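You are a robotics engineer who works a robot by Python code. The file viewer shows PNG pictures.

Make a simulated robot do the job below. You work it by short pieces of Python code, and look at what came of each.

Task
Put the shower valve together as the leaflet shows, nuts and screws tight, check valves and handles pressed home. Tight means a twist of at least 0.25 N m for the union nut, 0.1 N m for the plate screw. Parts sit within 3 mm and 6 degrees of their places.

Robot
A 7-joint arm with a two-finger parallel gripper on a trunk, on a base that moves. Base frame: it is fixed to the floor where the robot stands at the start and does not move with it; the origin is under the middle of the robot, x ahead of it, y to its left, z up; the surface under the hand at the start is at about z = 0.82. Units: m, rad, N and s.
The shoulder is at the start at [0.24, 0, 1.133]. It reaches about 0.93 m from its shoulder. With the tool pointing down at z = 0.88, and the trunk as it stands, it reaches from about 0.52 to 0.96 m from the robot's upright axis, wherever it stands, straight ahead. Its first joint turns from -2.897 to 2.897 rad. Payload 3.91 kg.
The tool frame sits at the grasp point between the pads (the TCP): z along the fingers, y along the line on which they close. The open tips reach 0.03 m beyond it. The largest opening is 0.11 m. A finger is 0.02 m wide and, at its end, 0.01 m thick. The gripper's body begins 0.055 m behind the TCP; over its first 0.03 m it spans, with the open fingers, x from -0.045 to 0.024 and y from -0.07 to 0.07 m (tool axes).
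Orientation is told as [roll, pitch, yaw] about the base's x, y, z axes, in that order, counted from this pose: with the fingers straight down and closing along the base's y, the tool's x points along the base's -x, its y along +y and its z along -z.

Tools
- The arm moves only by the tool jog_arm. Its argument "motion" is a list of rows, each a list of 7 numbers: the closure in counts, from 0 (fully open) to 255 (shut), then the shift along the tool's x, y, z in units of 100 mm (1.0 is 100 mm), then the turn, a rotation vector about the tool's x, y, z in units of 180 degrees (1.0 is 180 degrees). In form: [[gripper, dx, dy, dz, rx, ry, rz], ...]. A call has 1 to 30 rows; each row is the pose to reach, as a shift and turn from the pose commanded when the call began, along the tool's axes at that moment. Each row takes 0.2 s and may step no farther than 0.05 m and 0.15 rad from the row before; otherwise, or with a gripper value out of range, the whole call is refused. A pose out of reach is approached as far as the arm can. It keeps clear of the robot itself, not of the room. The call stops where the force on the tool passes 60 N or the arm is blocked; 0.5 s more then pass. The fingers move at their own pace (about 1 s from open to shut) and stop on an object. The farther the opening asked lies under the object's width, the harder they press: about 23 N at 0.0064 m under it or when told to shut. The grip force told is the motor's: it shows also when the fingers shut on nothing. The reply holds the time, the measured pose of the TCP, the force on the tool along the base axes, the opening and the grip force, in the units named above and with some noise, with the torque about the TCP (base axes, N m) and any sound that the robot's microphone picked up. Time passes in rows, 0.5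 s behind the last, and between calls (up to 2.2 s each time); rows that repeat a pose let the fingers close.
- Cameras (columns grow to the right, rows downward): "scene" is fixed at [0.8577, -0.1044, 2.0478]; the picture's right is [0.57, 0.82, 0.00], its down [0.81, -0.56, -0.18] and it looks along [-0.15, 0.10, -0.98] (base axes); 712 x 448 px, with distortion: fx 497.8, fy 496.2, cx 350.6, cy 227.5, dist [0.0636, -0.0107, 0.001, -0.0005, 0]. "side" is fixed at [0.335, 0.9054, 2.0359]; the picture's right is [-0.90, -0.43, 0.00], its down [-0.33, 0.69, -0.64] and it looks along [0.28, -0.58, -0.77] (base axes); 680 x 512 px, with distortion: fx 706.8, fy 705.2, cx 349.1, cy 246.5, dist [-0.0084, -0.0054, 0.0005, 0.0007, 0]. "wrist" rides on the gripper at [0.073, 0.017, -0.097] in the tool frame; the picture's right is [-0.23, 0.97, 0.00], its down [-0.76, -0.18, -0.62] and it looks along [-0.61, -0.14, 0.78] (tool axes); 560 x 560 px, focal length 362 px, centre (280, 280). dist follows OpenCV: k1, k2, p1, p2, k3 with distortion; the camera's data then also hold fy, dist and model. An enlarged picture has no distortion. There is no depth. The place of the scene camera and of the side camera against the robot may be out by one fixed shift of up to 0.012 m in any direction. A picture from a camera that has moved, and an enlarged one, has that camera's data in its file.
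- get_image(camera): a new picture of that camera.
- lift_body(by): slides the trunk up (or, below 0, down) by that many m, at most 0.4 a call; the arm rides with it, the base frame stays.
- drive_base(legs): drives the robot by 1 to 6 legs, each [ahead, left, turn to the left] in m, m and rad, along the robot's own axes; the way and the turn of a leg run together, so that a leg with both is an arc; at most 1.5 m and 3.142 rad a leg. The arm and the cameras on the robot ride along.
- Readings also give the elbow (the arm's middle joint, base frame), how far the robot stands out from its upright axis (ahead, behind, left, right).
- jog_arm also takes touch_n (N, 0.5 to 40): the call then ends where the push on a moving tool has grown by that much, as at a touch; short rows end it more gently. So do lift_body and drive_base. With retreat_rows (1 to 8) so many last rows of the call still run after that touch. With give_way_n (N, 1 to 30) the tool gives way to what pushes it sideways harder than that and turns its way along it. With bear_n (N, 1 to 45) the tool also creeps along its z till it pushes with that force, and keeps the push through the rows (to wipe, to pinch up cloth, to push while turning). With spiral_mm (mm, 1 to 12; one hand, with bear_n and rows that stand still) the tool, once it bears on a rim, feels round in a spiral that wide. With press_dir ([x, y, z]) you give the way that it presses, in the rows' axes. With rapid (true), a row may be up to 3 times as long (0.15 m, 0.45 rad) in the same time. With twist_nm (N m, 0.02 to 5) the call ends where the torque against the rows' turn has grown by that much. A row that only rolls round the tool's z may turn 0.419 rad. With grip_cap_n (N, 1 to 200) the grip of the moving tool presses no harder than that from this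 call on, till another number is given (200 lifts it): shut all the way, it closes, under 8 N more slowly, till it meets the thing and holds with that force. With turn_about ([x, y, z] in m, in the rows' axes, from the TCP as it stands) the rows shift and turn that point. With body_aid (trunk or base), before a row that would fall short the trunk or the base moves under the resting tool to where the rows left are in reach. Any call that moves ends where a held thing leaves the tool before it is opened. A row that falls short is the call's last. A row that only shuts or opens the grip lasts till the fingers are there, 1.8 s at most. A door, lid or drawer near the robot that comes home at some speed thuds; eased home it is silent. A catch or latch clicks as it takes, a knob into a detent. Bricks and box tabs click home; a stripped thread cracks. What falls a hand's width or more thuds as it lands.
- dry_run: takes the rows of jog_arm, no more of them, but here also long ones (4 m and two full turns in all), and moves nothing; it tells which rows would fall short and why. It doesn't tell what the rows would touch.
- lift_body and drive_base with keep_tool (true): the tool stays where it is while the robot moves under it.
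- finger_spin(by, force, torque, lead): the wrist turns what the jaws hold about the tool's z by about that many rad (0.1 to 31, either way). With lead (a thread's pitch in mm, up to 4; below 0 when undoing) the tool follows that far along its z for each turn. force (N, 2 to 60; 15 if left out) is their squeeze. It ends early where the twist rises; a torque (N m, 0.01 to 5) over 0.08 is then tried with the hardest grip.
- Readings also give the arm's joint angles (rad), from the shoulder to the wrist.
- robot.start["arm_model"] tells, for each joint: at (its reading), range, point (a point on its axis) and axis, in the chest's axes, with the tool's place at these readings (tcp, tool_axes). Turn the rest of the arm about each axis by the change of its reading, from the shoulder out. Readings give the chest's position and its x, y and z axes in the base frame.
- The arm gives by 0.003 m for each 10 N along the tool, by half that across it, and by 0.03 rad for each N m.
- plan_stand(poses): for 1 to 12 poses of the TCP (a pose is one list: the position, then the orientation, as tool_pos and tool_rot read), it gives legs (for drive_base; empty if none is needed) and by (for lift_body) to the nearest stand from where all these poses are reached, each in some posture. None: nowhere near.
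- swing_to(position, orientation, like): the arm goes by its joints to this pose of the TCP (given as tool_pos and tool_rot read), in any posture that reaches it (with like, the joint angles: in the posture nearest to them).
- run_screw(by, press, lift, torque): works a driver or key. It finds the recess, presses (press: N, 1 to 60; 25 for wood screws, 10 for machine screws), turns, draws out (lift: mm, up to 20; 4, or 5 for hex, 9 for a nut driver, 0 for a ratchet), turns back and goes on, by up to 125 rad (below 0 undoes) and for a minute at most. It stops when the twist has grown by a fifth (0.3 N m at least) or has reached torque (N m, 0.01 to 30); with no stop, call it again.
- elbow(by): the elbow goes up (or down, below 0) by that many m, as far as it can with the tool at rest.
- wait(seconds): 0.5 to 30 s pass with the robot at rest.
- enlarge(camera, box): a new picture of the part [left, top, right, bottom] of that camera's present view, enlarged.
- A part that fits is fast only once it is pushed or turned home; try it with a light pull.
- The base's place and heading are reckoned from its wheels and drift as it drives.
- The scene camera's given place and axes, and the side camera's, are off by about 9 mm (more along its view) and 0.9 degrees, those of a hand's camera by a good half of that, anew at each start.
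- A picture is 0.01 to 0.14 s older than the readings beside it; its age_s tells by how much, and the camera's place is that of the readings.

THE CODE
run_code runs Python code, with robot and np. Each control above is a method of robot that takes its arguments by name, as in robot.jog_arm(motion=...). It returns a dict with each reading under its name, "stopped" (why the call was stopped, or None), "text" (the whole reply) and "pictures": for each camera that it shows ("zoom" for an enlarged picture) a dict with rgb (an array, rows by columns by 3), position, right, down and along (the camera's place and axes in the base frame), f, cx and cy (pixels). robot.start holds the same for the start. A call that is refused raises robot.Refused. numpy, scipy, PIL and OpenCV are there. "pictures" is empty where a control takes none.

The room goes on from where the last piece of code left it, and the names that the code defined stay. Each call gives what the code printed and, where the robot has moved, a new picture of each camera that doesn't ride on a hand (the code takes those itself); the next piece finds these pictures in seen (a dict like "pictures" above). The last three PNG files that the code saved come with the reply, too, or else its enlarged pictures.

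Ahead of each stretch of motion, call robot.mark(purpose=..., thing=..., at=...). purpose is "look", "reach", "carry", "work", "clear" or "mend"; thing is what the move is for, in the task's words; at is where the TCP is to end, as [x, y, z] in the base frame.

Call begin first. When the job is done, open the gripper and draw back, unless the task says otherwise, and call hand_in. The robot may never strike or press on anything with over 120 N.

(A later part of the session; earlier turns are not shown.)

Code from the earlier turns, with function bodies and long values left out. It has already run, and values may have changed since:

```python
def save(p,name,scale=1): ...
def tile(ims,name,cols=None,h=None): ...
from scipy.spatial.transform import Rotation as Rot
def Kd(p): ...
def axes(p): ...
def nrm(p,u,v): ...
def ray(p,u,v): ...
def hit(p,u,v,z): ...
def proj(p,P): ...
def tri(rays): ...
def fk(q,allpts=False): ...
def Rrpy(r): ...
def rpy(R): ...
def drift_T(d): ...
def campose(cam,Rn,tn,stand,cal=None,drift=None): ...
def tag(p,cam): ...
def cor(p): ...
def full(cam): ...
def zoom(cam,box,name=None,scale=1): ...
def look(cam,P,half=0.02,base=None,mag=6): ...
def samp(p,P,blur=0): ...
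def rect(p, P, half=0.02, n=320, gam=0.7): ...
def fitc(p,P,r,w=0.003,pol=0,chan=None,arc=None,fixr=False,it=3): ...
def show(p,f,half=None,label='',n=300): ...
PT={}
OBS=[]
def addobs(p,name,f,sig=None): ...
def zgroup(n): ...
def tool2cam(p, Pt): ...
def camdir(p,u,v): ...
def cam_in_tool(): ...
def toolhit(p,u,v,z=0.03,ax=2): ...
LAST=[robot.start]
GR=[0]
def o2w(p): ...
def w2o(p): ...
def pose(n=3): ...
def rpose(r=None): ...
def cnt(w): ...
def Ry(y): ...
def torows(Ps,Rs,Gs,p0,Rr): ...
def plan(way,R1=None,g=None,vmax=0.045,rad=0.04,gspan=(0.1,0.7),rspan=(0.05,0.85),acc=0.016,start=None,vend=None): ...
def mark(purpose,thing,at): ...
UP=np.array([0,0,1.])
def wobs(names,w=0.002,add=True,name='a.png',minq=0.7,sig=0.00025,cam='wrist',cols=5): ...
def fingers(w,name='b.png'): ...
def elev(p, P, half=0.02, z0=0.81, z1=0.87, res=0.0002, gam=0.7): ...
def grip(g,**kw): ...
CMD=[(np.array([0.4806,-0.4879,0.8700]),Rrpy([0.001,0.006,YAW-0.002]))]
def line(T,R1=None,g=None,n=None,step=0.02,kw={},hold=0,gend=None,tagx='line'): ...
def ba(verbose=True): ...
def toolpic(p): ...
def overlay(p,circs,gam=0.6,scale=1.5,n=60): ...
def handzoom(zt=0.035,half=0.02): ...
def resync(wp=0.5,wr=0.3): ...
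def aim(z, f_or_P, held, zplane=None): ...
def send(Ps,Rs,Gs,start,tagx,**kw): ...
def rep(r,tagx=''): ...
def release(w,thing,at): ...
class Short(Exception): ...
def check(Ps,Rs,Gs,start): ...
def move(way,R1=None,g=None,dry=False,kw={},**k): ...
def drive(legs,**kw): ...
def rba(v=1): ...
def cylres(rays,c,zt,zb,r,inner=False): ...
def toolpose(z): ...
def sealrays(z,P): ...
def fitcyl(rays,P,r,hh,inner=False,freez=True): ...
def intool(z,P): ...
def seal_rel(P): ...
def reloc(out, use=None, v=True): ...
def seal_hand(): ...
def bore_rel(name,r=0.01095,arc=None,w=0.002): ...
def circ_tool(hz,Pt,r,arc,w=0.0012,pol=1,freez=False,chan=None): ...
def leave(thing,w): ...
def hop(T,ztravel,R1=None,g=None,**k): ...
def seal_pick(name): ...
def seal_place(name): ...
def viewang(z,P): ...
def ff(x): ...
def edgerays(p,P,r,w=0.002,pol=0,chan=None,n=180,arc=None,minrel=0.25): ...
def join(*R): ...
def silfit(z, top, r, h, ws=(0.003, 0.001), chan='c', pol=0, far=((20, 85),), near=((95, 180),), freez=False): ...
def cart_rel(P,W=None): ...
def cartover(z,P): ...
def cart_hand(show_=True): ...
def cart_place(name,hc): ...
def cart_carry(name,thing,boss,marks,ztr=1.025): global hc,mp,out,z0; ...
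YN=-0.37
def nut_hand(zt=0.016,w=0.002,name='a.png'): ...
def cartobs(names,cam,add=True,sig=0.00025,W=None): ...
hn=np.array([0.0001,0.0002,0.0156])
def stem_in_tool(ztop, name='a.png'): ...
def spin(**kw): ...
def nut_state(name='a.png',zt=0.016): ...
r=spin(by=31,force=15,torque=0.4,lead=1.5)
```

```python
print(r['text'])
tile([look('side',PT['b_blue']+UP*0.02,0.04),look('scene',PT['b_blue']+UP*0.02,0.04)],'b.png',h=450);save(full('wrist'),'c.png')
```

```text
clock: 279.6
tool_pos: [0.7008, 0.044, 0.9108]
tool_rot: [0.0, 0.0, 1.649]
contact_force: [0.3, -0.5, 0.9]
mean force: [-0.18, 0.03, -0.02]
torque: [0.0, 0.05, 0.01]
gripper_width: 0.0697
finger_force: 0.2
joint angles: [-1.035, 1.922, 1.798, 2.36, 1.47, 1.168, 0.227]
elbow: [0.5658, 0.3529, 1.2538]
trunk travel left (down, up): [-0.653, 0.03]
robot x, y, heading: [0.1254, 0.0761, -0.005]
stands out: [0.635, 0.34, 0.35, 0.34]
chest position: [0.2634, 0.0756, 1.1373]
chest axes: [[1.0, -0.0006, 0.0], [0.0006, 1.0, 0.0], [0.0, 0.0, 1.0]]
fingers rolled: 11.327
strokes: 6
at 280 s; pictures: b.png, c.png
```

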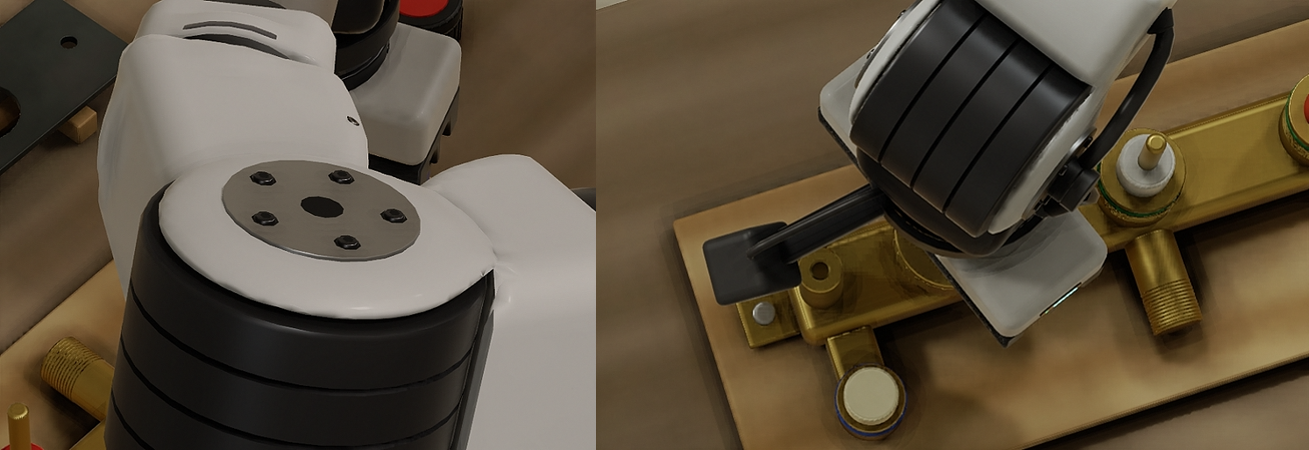

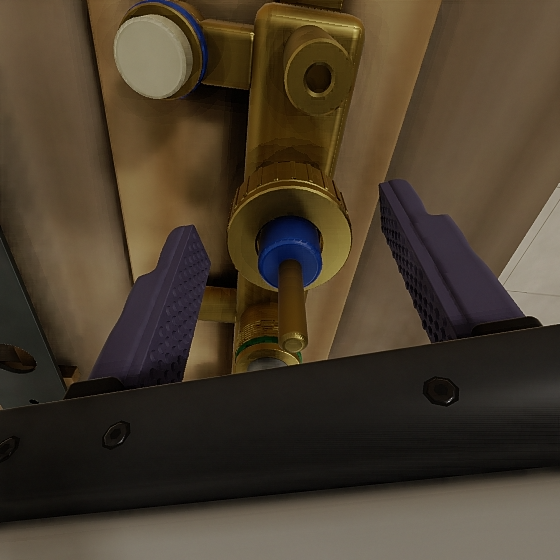

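```python
def twist(total,step,lim,lead=0.0015,g=255,hold=0):
    p,R=CMD[0];n=int(np.ceil(abs(total)/step));A=np.arange(1,n+1)/n*total;A=np.r_[A,[total]*hold]
    Ps=[p+R[:,2]*lead*a/2/np.pi for a in A];Rs=[R@Rot.from_rotvec([0,0,a]).as_matrix() for a in A]
    y0=LAST[0]['joint angles'][6]
    r=send(Ps,Rs,[g]*len(A),CMD[0],'twist',**({'twist_nm':lim} if lim else {}));GR[0]=g;print('   turned',round(r['joint angles'][6]-y0,3),'q7',r['joint angles'][6]);return r
grip(255)
a=zoom('wrist',[220,150,360,290])
r=twist(0.6,0.03,0.35)
b=zoom('wrist',[220,150,360,290]);tile([a,b],'a.png')
```

```text
grip t 281.1 pos [0.7017 0.0428 0.911 ] rpy [0.    0.    1.648] F [0.1, -0.4, -0.1] T [-0.04, -0.15, 0.02] w 0.0456 fg 23.1
    ['mean force: [-0.12, 0.11, 0.12]']
twist t 284.1 pos [0.7016 0.0429 0.9111] rpy [ 0.002 -0.002  1.356] F [-0.1, 0.3, 0.4] T [0.01, -0.15, -0.13] w 0.0447 fg 21.6
    ['stopped in row 12: the torque grew by the amount asked; the commanded pose is now the measured one']
   turned 0.286 q7 0.513
at 284 s; pictures: scene, side, a.png
```

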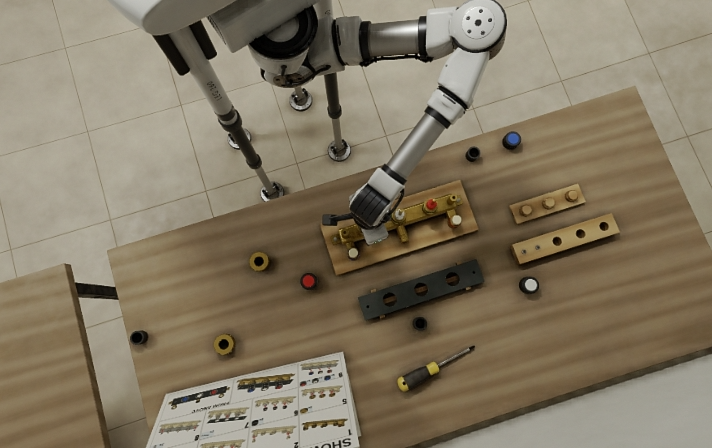

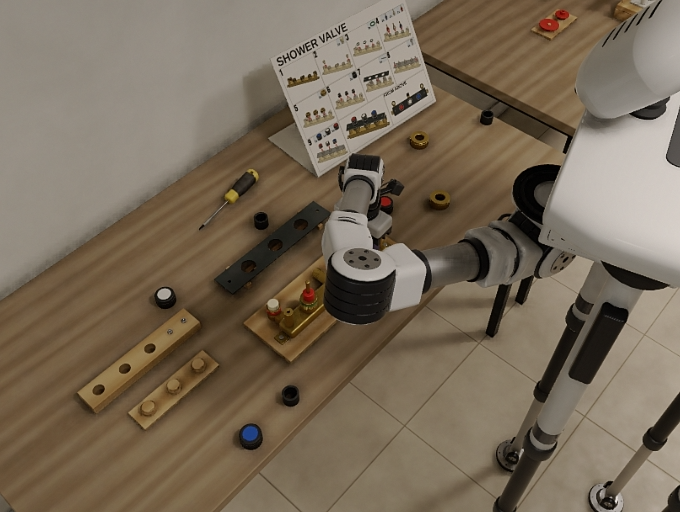

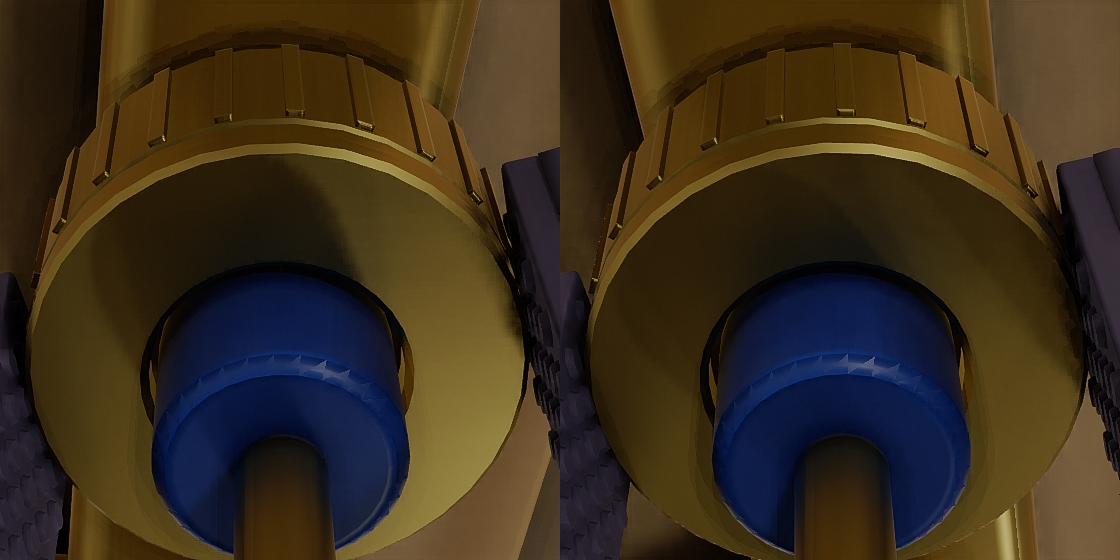

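```python
leave('union nut',0.062)
mark('reach','union nut',PT['nut2']+UP*0.016)
p=CMD[0][0];T=PT['nut2']+UP*0.075
move([np.r_[p[:2],1.0],np.r_[T[:2]+[-0.015,0.01],1.0],T],Ry(YN),rad=0.045,acc=0.014,rspan=(0.1,0.8))
W,out=wobs(['nut2'],w=0.003,add=False,name='c.png');print(LAST[0]['joint angles'])
zs=look('side',PT['b_blue']+UP*0.02,0.04);zc=look('scene',PT['b_blue']+UP*0.02,0.04)
tile([elev(zs,PT['b_blue'],half=0.035,z0=0.83,z1=0.96,res=0.00018),rect(zc,PT['b_blue']+UP*0.01,0.03,722)],'b.png')
```

```text
grip t 284.9 pos [0.7016 0.0429 0.9111] rpy [ 0.002 -0.002  1.356] F [-0.4, 0.0, 0.4] T [0.0, 0.02, 0.0] w 0.0619 fg 0.1
    ['mean force: [-0.01, 0.15, -0.17]']
move t 289.6 pos [ 0.7428 -0.3883  0.9179] rpy [ 0.     0.    -0.369] F [0.1, -0.8, 0.1] T [0.04, -0.02, 0.01] w 0.0619 fg 0.0
nut2 d mm [ 0.29 -1.73] dia 23.27 q 0.93
[0.194, 1.644, 1.696, 1.395, 1.478, 1.459, 1.929]
at 290 s; pictures: scene, side, c.png, b.png
```

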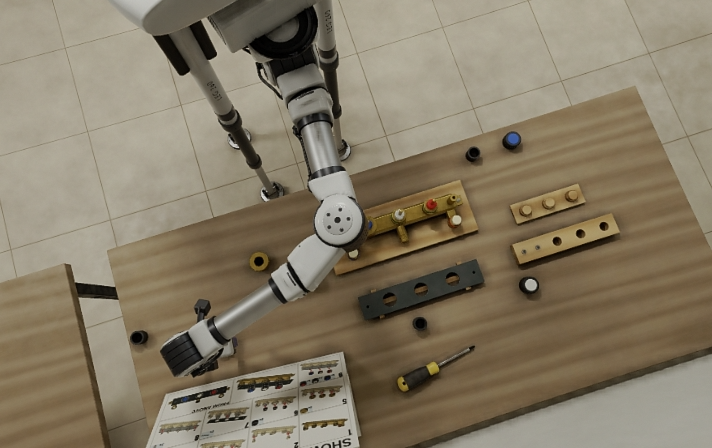

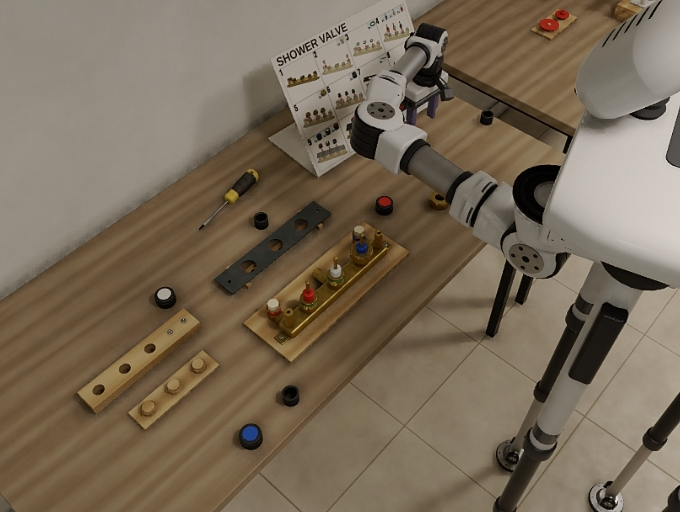

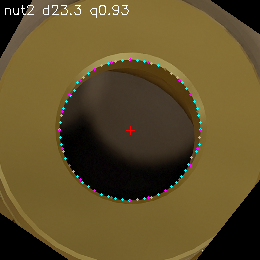

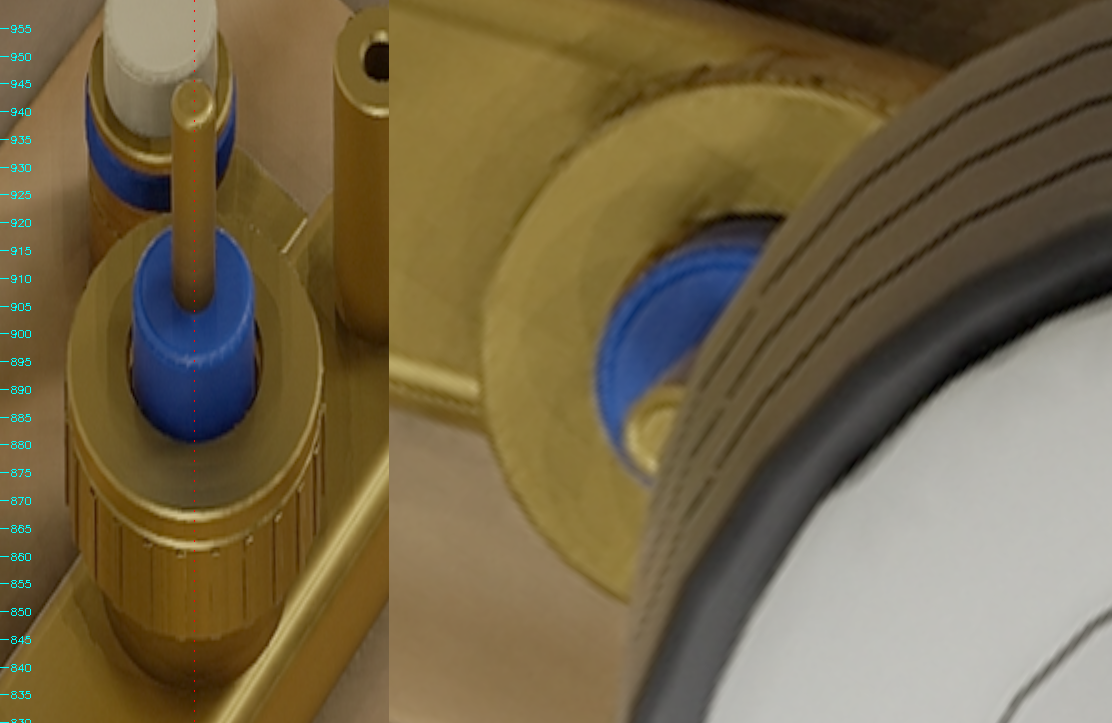

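```python
OBS[:]=[o for o in OBS if o['name']!='cart_blue'];PT['cart_blue']=np.r_[PT['b_blue'][:2],0.9085]
def nut_pick(name):
    global hn
    d=aim(*out[name],[0,0,0.016]);print(d)
    line(CMD[0][0]+d,step=0.014)
    h=nut_hand(name=None);p,R=CMD[0]
    if np.linalg.norm(h[:2])>0.003: raise Short('check')
    line(p+R@np.r_[h[:2]*0.7,0],gend=255);nut_hand(name=None)
nut_pick('nut2')
mark('carry','union nut',PT['b_mid']+UP*0.03)
p=CMD[0][0];T=np.r_[PT['b_mid'][:2],0.997]
YP=2.1
move([np.r_[p[:2]+[-0.02,0.01],1.005],T+UP*0.008,T],Ry(YP),rad=0.07,acc=0.014,rspan=(0.15,0.97))
W,out=wobs(['post_blue','post_red'],add=False);save(W,'b.png')
o3,i3=cartobs(['cart_blue','cart_red'],'wrist',add=False,W=W);out.update(o3);tile(i3,'c.png',h=400);print(LAST[0]['joint angles'])
```

```text
[-0.0011 -0.0001 -0.0603]
line t 291.0 pos [ 0.7415 -0.388   0.8568] rpy [-0.002 -0.002 -0.369] F [0.1, -0.1, -0.4] T [-0.02, -0.02, 0.0] w 0.0619 fg 0.1
nut hole in tool [-0.05 -0.93 16.  ] 23.41 0.96 free z [ 0.95 -0.73 14.47] 0.021
line t 292.3 pos [ 0.7412 -0.3884  0.8569] rpy [-0.002 -0.002 -0.369] F [-0.4, 1.6, 0.4] T [-0.03, -0.01, 0.03] w 0.0451 fg 22.9
nut hole in tool [-0.27  0.04 16.  ] 23.4 0.96 free z [ 0.71  0.23 14.51] 0.019
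move t 297.9 pos [0.7224 0.1198 0.9974] rpy [-0.006  0.002  2.097] F [0.8, -0.1, -1.1] T [0.0, -0.01, 0.02] w 0.0451 fg 23.0
post_red d mm [-0.01  0.55] dia 5.36 q 0.72
wrist cart_blue [-0.78  1.87  0.  ] 0.062 68
wrist cart_red [0.02 2.01 0.  ] 0.432 136
[-1.297, 1.862, 1.504, 2.276, 1.312, 1.431, 0.072]
at 298 s; pictures: scene, side, a.png, b.png, c.png
```

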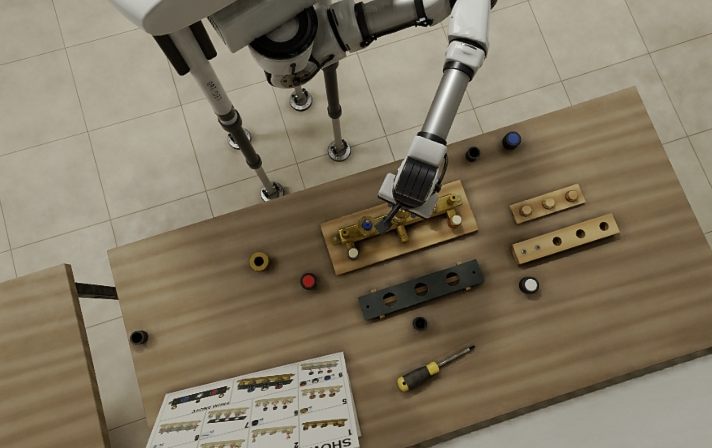

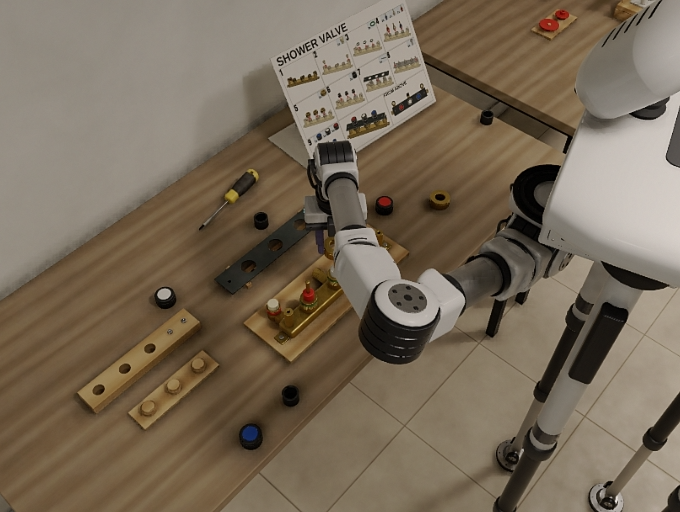

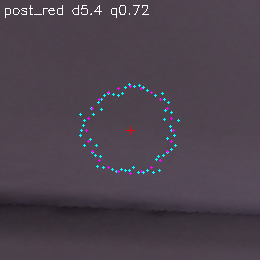

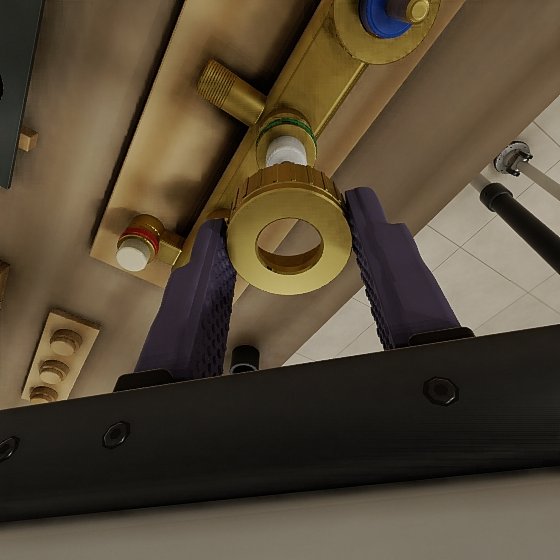

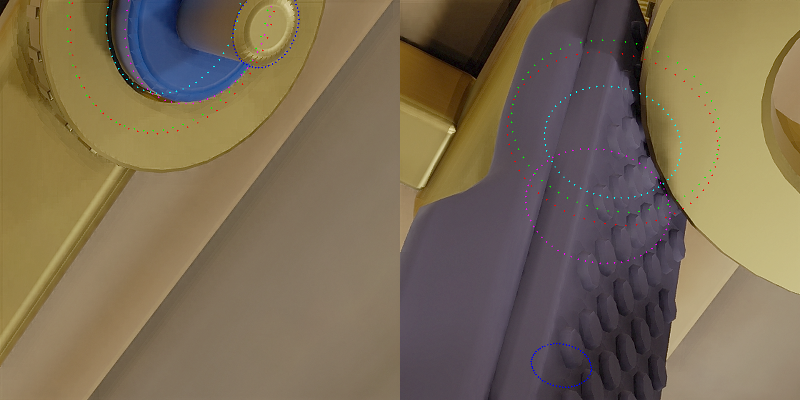

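```python
def cart_near(k,W):
    z=look('wrist',PT[k]-UP*0.015,0.03,W);Q,e,rays=silfit(z,PT[k]-UP*0.0008,0.0109,0.017,far=None,near=((100,180),),ws=(0.003,0.0012,0.0007));Q=Q+UP*0.0008
    print(k,np.round((Q-PT[k])*1000,2),round(e*1000,3));save(cartover(z,Q),'c.png');return z,Q
z,Q=cart_near('cart_mid',W)
hn=np.array([0.0004,0.0002,0.0148])
d=aim(z,Q+0.5*np.r_[(PT['b_mid']-PT['cart_mid'])[:2],0],hn+[0,0,0.008]);print(d)
if np.linalg.norm(d[:2])<0.005:
    line(CMD[0][0]+d,step=0.014)
    s_=stem_in_tool(0.0228)
```

```text
cart_mid [-1.41  1.16  0.  ] 0.022
[ 0.0003 -0.0002 -0.0661]
line t 299.3 pos [0.7244 0.1183 0.9322] rpy [-0.005  0.001  2.098] F [0.8, 0.0, -1.7] T [-0.02, -0.01, 0.02] w 0.0451 fg 22.5
stem in tool [ 0.95 -0.26 22.8 ] 0.111
at 299 s; pictures: scene, side, c.png, a.png
```

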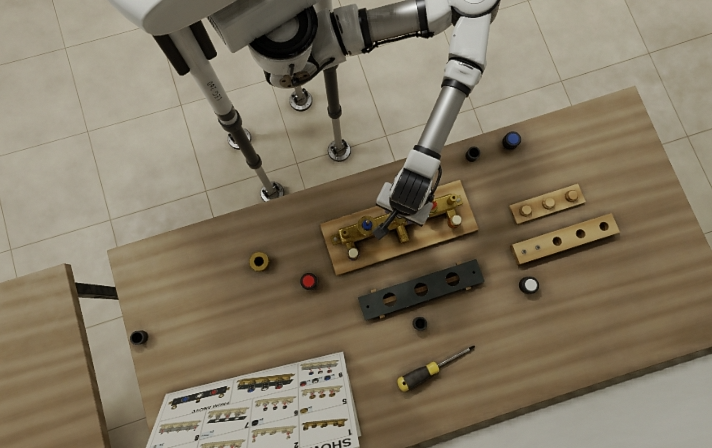

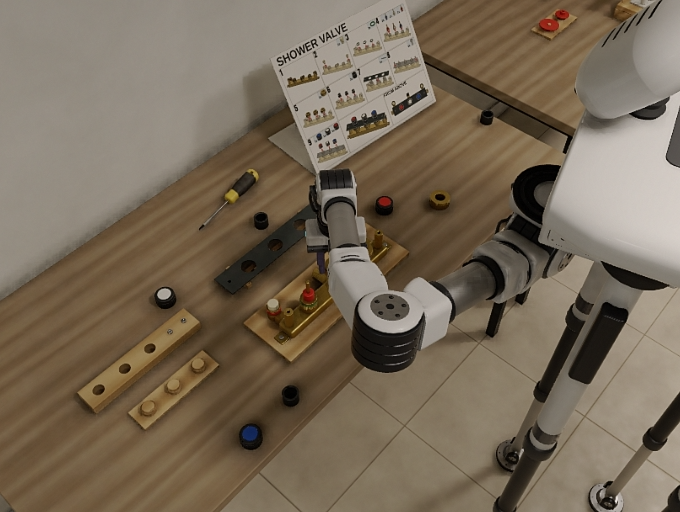

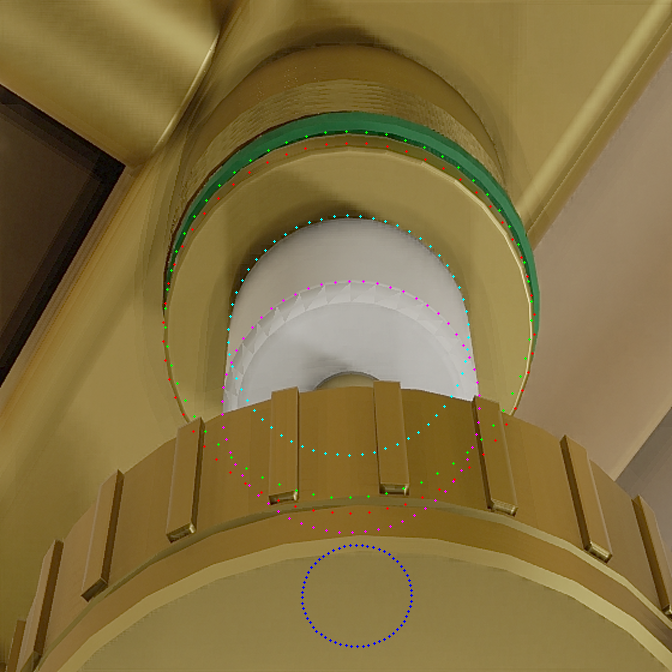

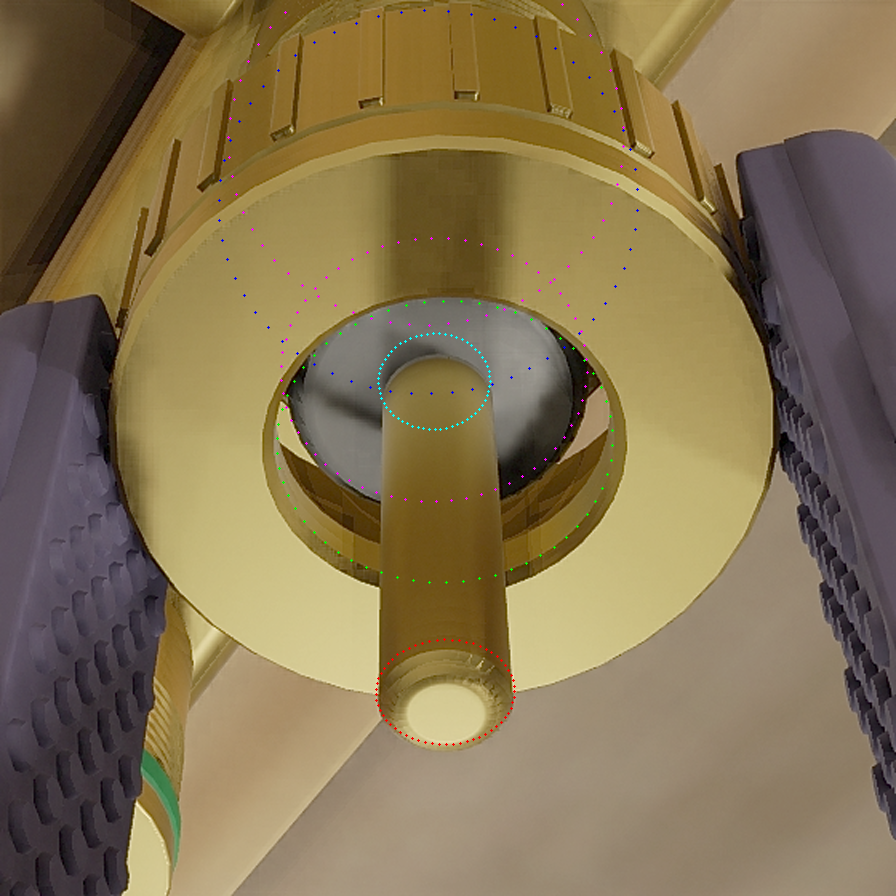

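```python
p,R=CMD[0];p=p.copy()
r=line(p+R@np.array([0,-0.0003,0])-UP*0.026,step=0.004,kw=dict(touch_n=5))
dn=p[2]-CMD[0][0][2];print('down',round(dn*1000,1))
AX=CMD[0][0].copy()
def stroke(total,lim=0.3,push=0.0,lead=0.0015,step=0.38):
    p,R=CMD[0];v=[];k=0
    n=1
    while True:
        kk=np.arange(n);v=np.minimum(np.minimum(0.13*(kk+1),0.15*(n-kk)),step)
        if v.sum()>=abs(total): break
        n+=1
    A=np.cumsum(v)/v.sum()*total
    Ps=[p+R[:,2]*(lead*a/2/np.pi+push) for a in A];Rs=[R@Rot.from_rotvec([0,0,a]).as_matrix() for a in A]
    y0=LAST[0]['joint angles'][6];g=GR[0]
    r=send(Ps,Rs,[g]*n,CMD[0],'stroke',**({'twist_nm':lim} if lim else {}));t=r['joint angles'][6]-y0;print('   turned',round(t,3),'q7',r['joint angles'][6]);return r,t
if 0.012<dn<0.018:
    mark('work','union nut',np.r_[PT['b_mid'][:2],0.911])
    try: r,t=stroke(2.8-LAST[0]['joint angles'][6],push=0.0008)
    except robot.Refused as e: print('refused',e)
    nut_state()
```

```text
line t 301.1 pos [0.7243 0.12   0.9161] rpy [-0.005  0.001  2.099] F [-0.8, -0.7, 0.7] T [-0.03, 0.02, 0.05] w 0.0451 fg 23.3
    ["stopped in row 6: the force on the tool changed by as much as was asked; the commanded pose now lies on the row's line, as far along as the tool got"]
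down 14.8
stroke t 303.4 pos [0.724  0.1193 0.9154] rpy [ 0.001  0.002 -0.677] F [0.4, 0.9, -0.3] T [0.02, 0.02, 0.01] w 0.0448 fg 22.8
   turned 2.778 q7 2.801
nut top in tool [-0.1   0.09 14.8 ] 0.098 stem tip [ -1.27  -0.35 -25.18] tip above nut 39.98
at 303 s; pictures: scene, side, a.png
```

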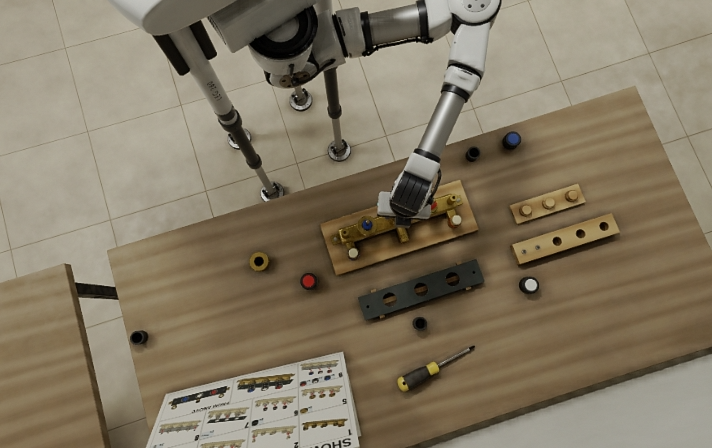

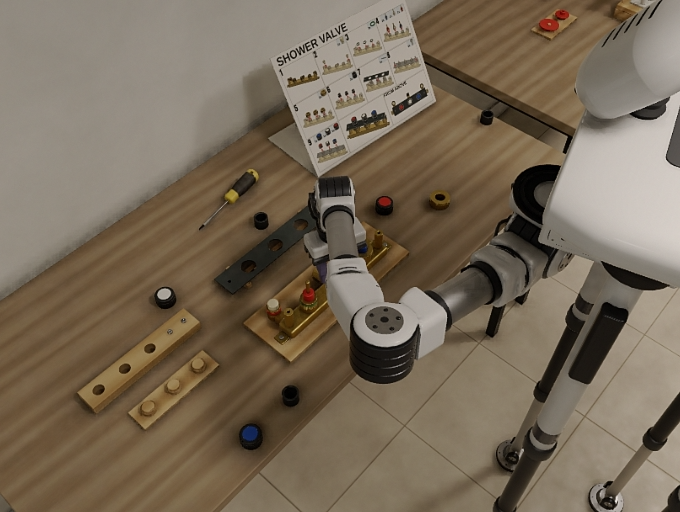

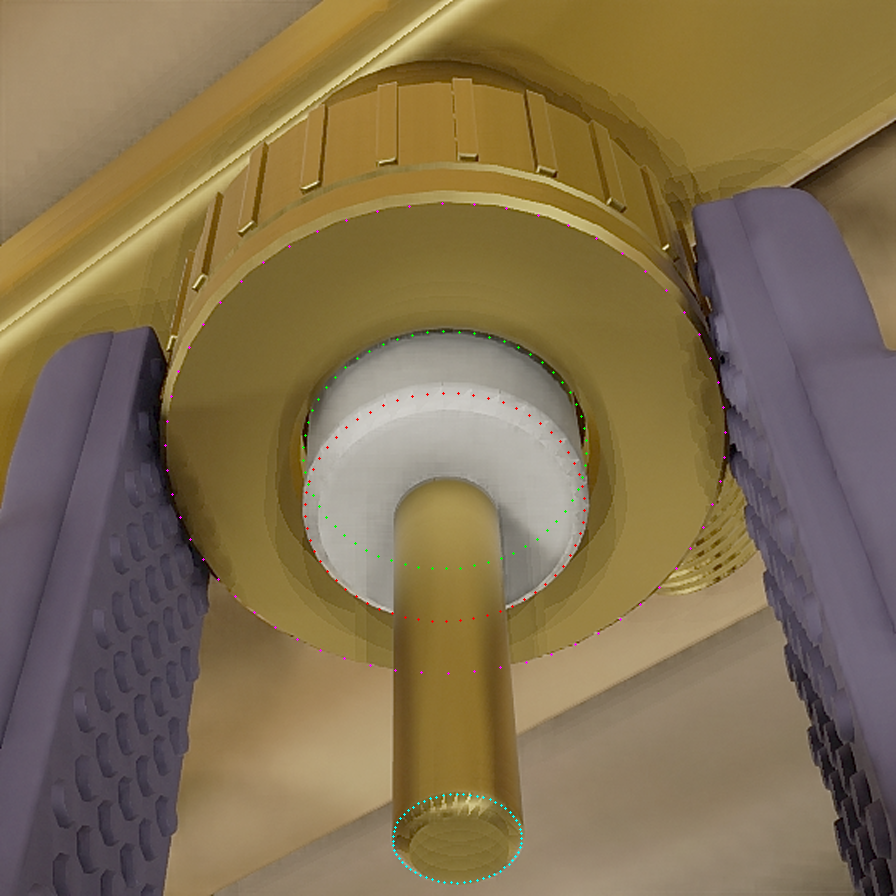

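```python
def prof(total,step=0.4):
    n=1
    while True:
        kk=np.arange(n);v=np.minimum(np.minimum(0.14*(kk+1),0.16*(n-kk)),step)
        if v.sum()>=abs(total): break
        n+=1
    return np.cumsum(v)/v.sum()*total
def sendrows(rows,tagx,**kw):
    p,R=CMD[0];y0=LAST[0]['joint angles'][6];r=robot.jog_arm(motion=[[float(x) for x in w] for w in rows],**kw);rep(r,tagx);w=np.array(rows[-1],float)
    CMD[0]=rpose() if (r['stopped'] or 'bear_n' in kw or 'out of reach' in r['text']) else (p+R@w[1:4]/10,R@Rot.from_rotvec(w[4:]*np.pi).as_matrix());GR[0]=w[0]
    t=r['joint angles'][6]-y0;print('   turned',round(t,3),'q7',r['joint angles'][6]);return r,t
def stroke(total,lim=0.3,lead=0.0015,push=0,step=0.4,**kw):
    if lim: kw['twist_nm']=lim
    return sendrows([[255,0,0,10*(lead*a/2/np.pi+push),0,0,a/np.pi] for a in prof(total,step)],'stroke',**kw)
def windback(total,w,shift=(0,0,0)):
    g=cnt(w);A=prof(-total);s=10*np.array(shift)
    return sendrows([[g,0,0,0,0,0,0]]+[[g,*s,0,0,a/np.pi] for a in A]+[[255,*s,0,0,A[-1]/np.pi]],'back')
TURN=2.78
for i in range(2):
    windback(LAST[0]['joint angles'][6]+2.8,0.055)
    r,t=stroke(2.8-LAST[0]['joint angles'][6]);TURN+=t
    if r['stopped']: break
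print(TURN);nut_state()
```

```text
back t 308.9 pos [0.7234 0.1192 0.9128] rpy [ 0.001  0.002 -1.354] F [-0.1, 0.7, -0.3] T [0.02, 0.0, 0.02] w 0.0455 fg 22.9
   turned -5.599 q7 -2.798
stroke t 312.5 pos [0.7241 0.1187 0.9118] rpy [-0.     0.001 -0.673] F [-0.4, -0.9, 0.3] T [0.04, -0.01, 0.04] w 0.0455 fg 23.1
   turned 5.594 q7 2.796
back t 317.8 pos [0.724  0.1186 0.9121] rpy [ 0.     0.001 -1.357] F [-0.3, 0.8, 0.3] T [-0.02, 0.01, -0.02] w 0.0448 fg 23.6
   turned -5.59 q7 -2.794
stroke t 321.4 pos [0.7252 0.1198 0.9108] rpy [ 0.002  0.001 -0.668] F [-2.9, 1.3, 0.9] T [0.06, -0.06, 0.04] w 0.0448 fg 23.3
   turned 5.585 q7 2.791
13.959
nut top in tool [ 1.61  0.31 12.83] 0.102 stem tip [  1.43   0.21 -30.01] tip above nut 42.84
at 321 s; pictures: scene, side, a.png
```

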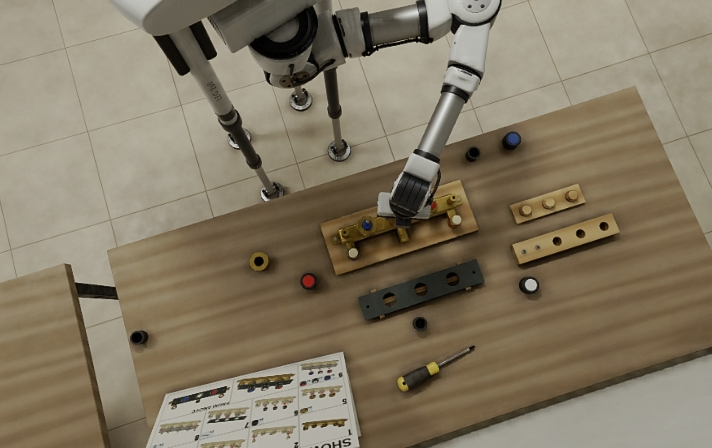

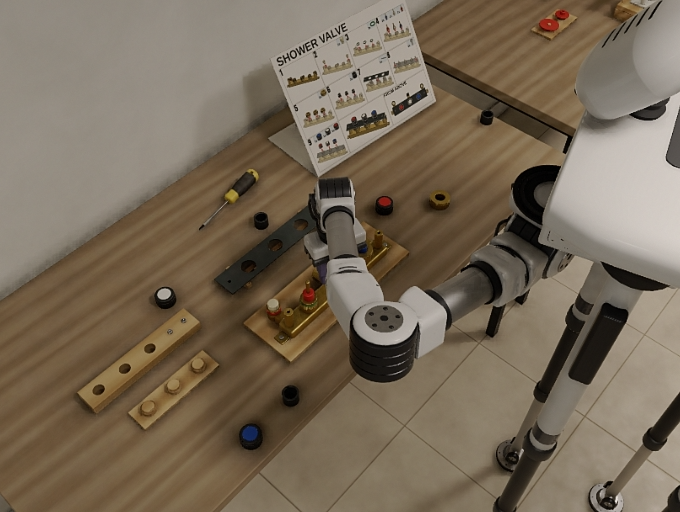

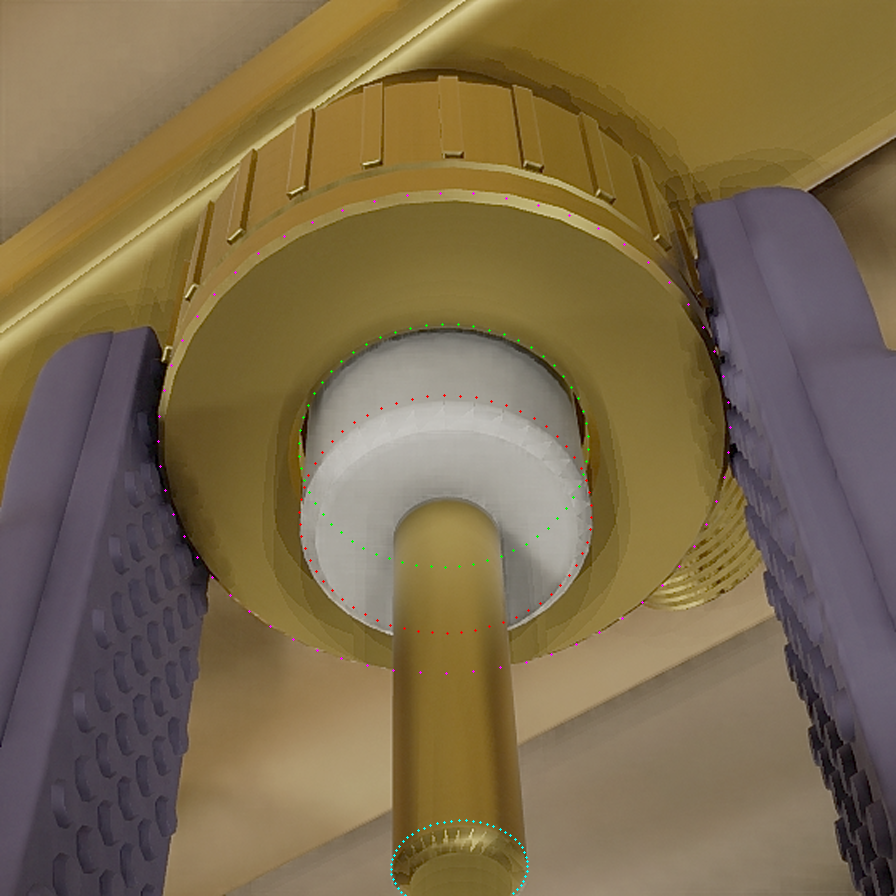

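```python
for i in range(3):
    windback(LAST[0]['joint angles'][6]+2.8,0.055,shift=(0,0,-0.0014 if i==0 else 0))
    r,t=stroke(2.8-LAST[0]['joint angles'][6],lim=0.2);TURN+=t
    if r['stopped']: break
print(TURN);nut_state()
```

```text
back t 326.9 pos [0.7238 0.1193 0.9117] rpy [-0.003 -0.004 -1.357] F [-0.1, -0.4, 0.0] T [-0.08, 0.19, -0.04] w 0.0454 fg 22.9
   turned -5.585 q7 -2.794
stroke t 330.5 pos [0.7241 0.1199 0.9109] rpy [-0.002 -0.002 -0.674] F [-0.7, 0.5, 0.3] T [0.14, -0.03, 0.04] w 0.0454 fg 22.7
   turned 5.594 q7 2.8
back t 335.8 pos [0.7242 0.1194 0.911 ] rpy [-0.001 -0.002 -1.355] F [-0.4, 0.3, 0.4] T [-0.01, -0.05, 0.02] w 0.0449 fg 22.6
   turned -5.596 q7 -2.796
stroke t 338.1 pos [0.7242 0.1196 0.9107] rpy [-0.002 -0.003  2.196] F [-0.3, 0.3, 2.2] T [-0.06, 0.09, -0.13] w 0.0454 fg 23.0
    ['stopped in row 10: the torque grew by the amount asked; the commanded pose is now the measured one']
   turned 2.721 q7 -0.075
22.273999999999997
nut top in tool [-0.19  0.04 16.16] 0.035 stem tip [ -0.2    0.24 -29.49] tip above nut 45.66
at 338 s; pictures: scene, side, a.png
```

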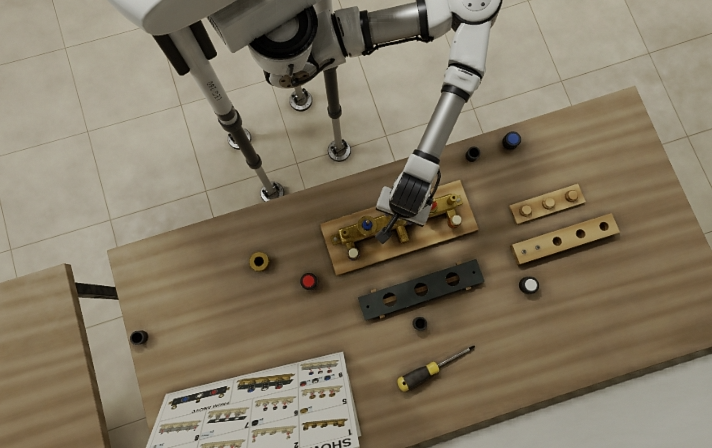

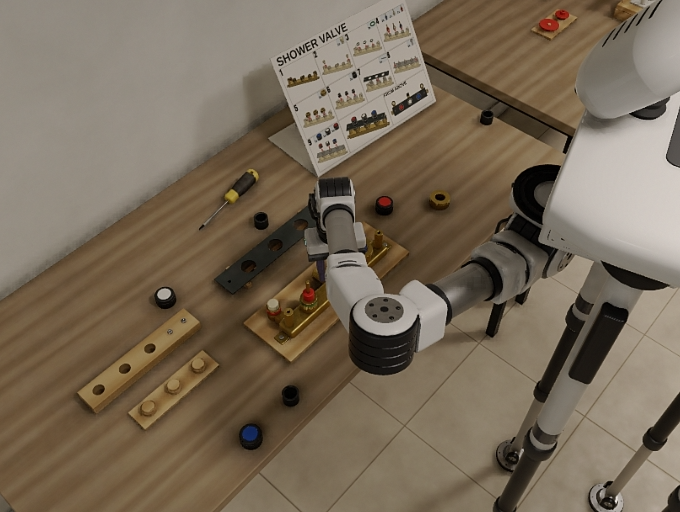

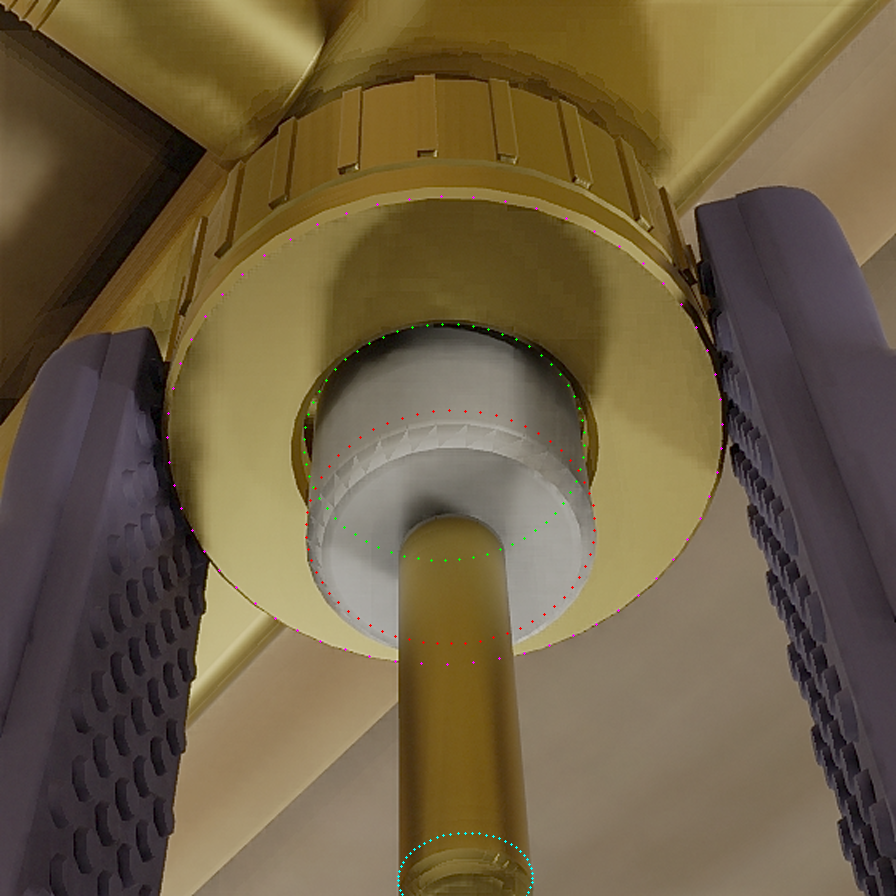

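```python
def tighten(total=0.4,step=0.04,target=0.40):
    t0=LAST[0]['torque'][2];n=int(total/step)
    a=zoom('wrist',[220,150,360,290])
    r,t=sendrows([[255,0,0,0,0,0,step*(k+1)/np.pi] for k in range(n)],'tighten',twist_nm=float(target-t0))
    tile([a,zoom('wrist',[220,150,360,290])],'a.png');print('start torque',t0);return r,t
r,t=tighten()
```

```text
tighten t 341.6 pos [0.7241 0.1197 0.9105] rpy [-0.001 -0.002  1.869] F [-0.2, -0.2, -1.2] T [-0.01, -0.04, -0.2] w 0.0448 fg 21.8
    ['stopped in row 10: the torque grew by the amount asked; the commanded pose is now the measured one']
   turned 0.328 q7 0.253
start torque -0.13
at 342 s; pictures: scene, side, a.png
```

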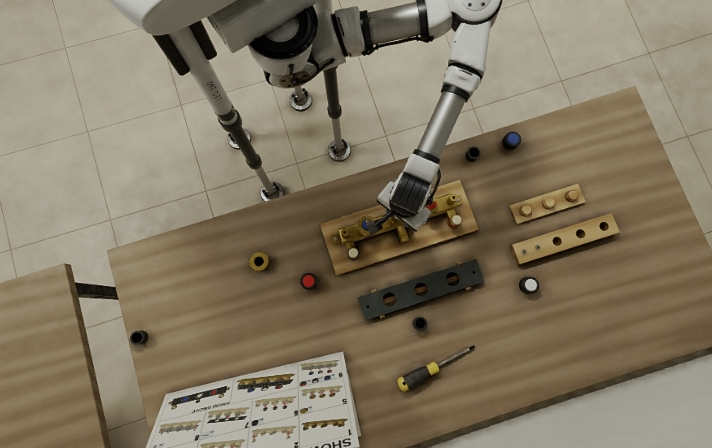

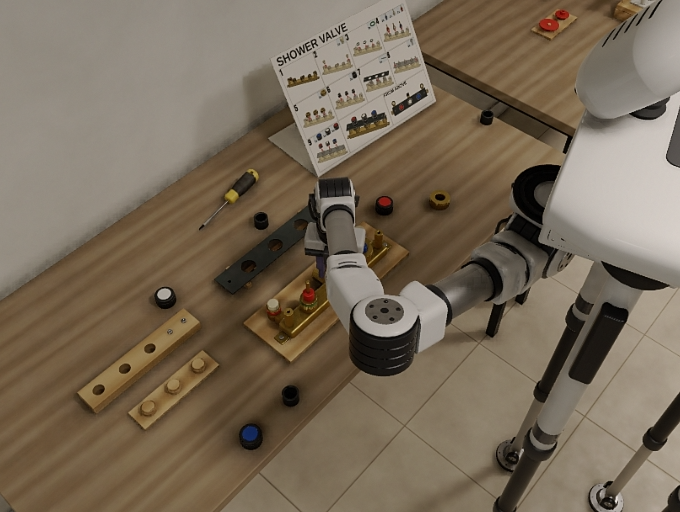

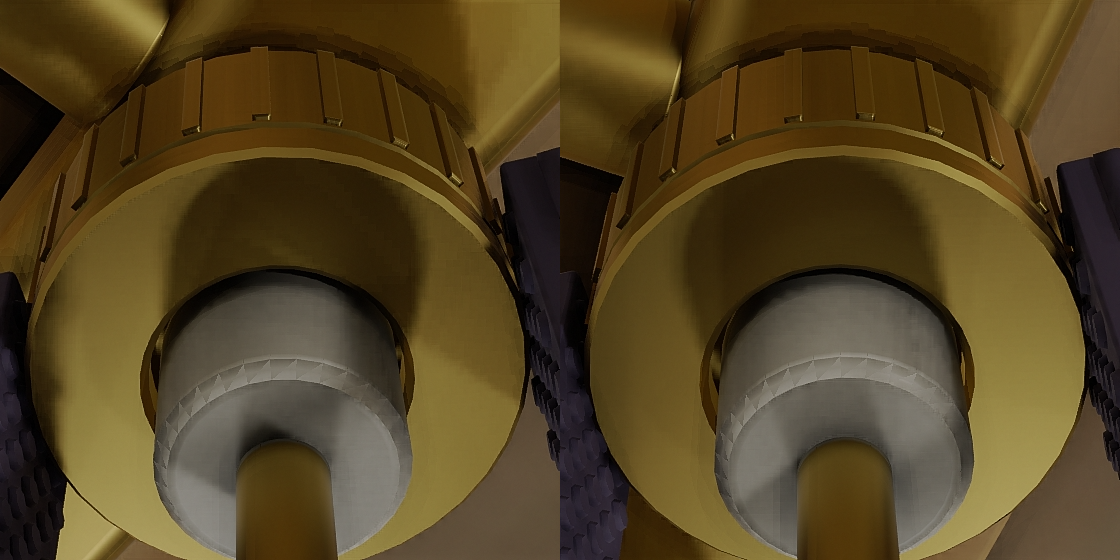

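```python
def nudge(total,step=0.025):
    n=max(1,int(round(total/step)))
    return sendrows([[255,0,0,0,0,0,total*(k+1)/n/np.pi] for k in range(n)],'nudge')
a=zoom('wrist',[220,150,360,290])
r,t=nudge(0.10)
tile([a,zoom('wrist',[220,150,360,290])],'a.png')
```

```text
nudge t 342.6 pos [0.724  0.12   0.9105] rpy [0.    0.    1.793] F [0.2, -0.1, -0.4] T [-0.01, 0.0, 0.5] w 0.0455 fg 23.2
   turned 0.075 q7 0.328
at 343 s; pictures: scene, side, a.png
```

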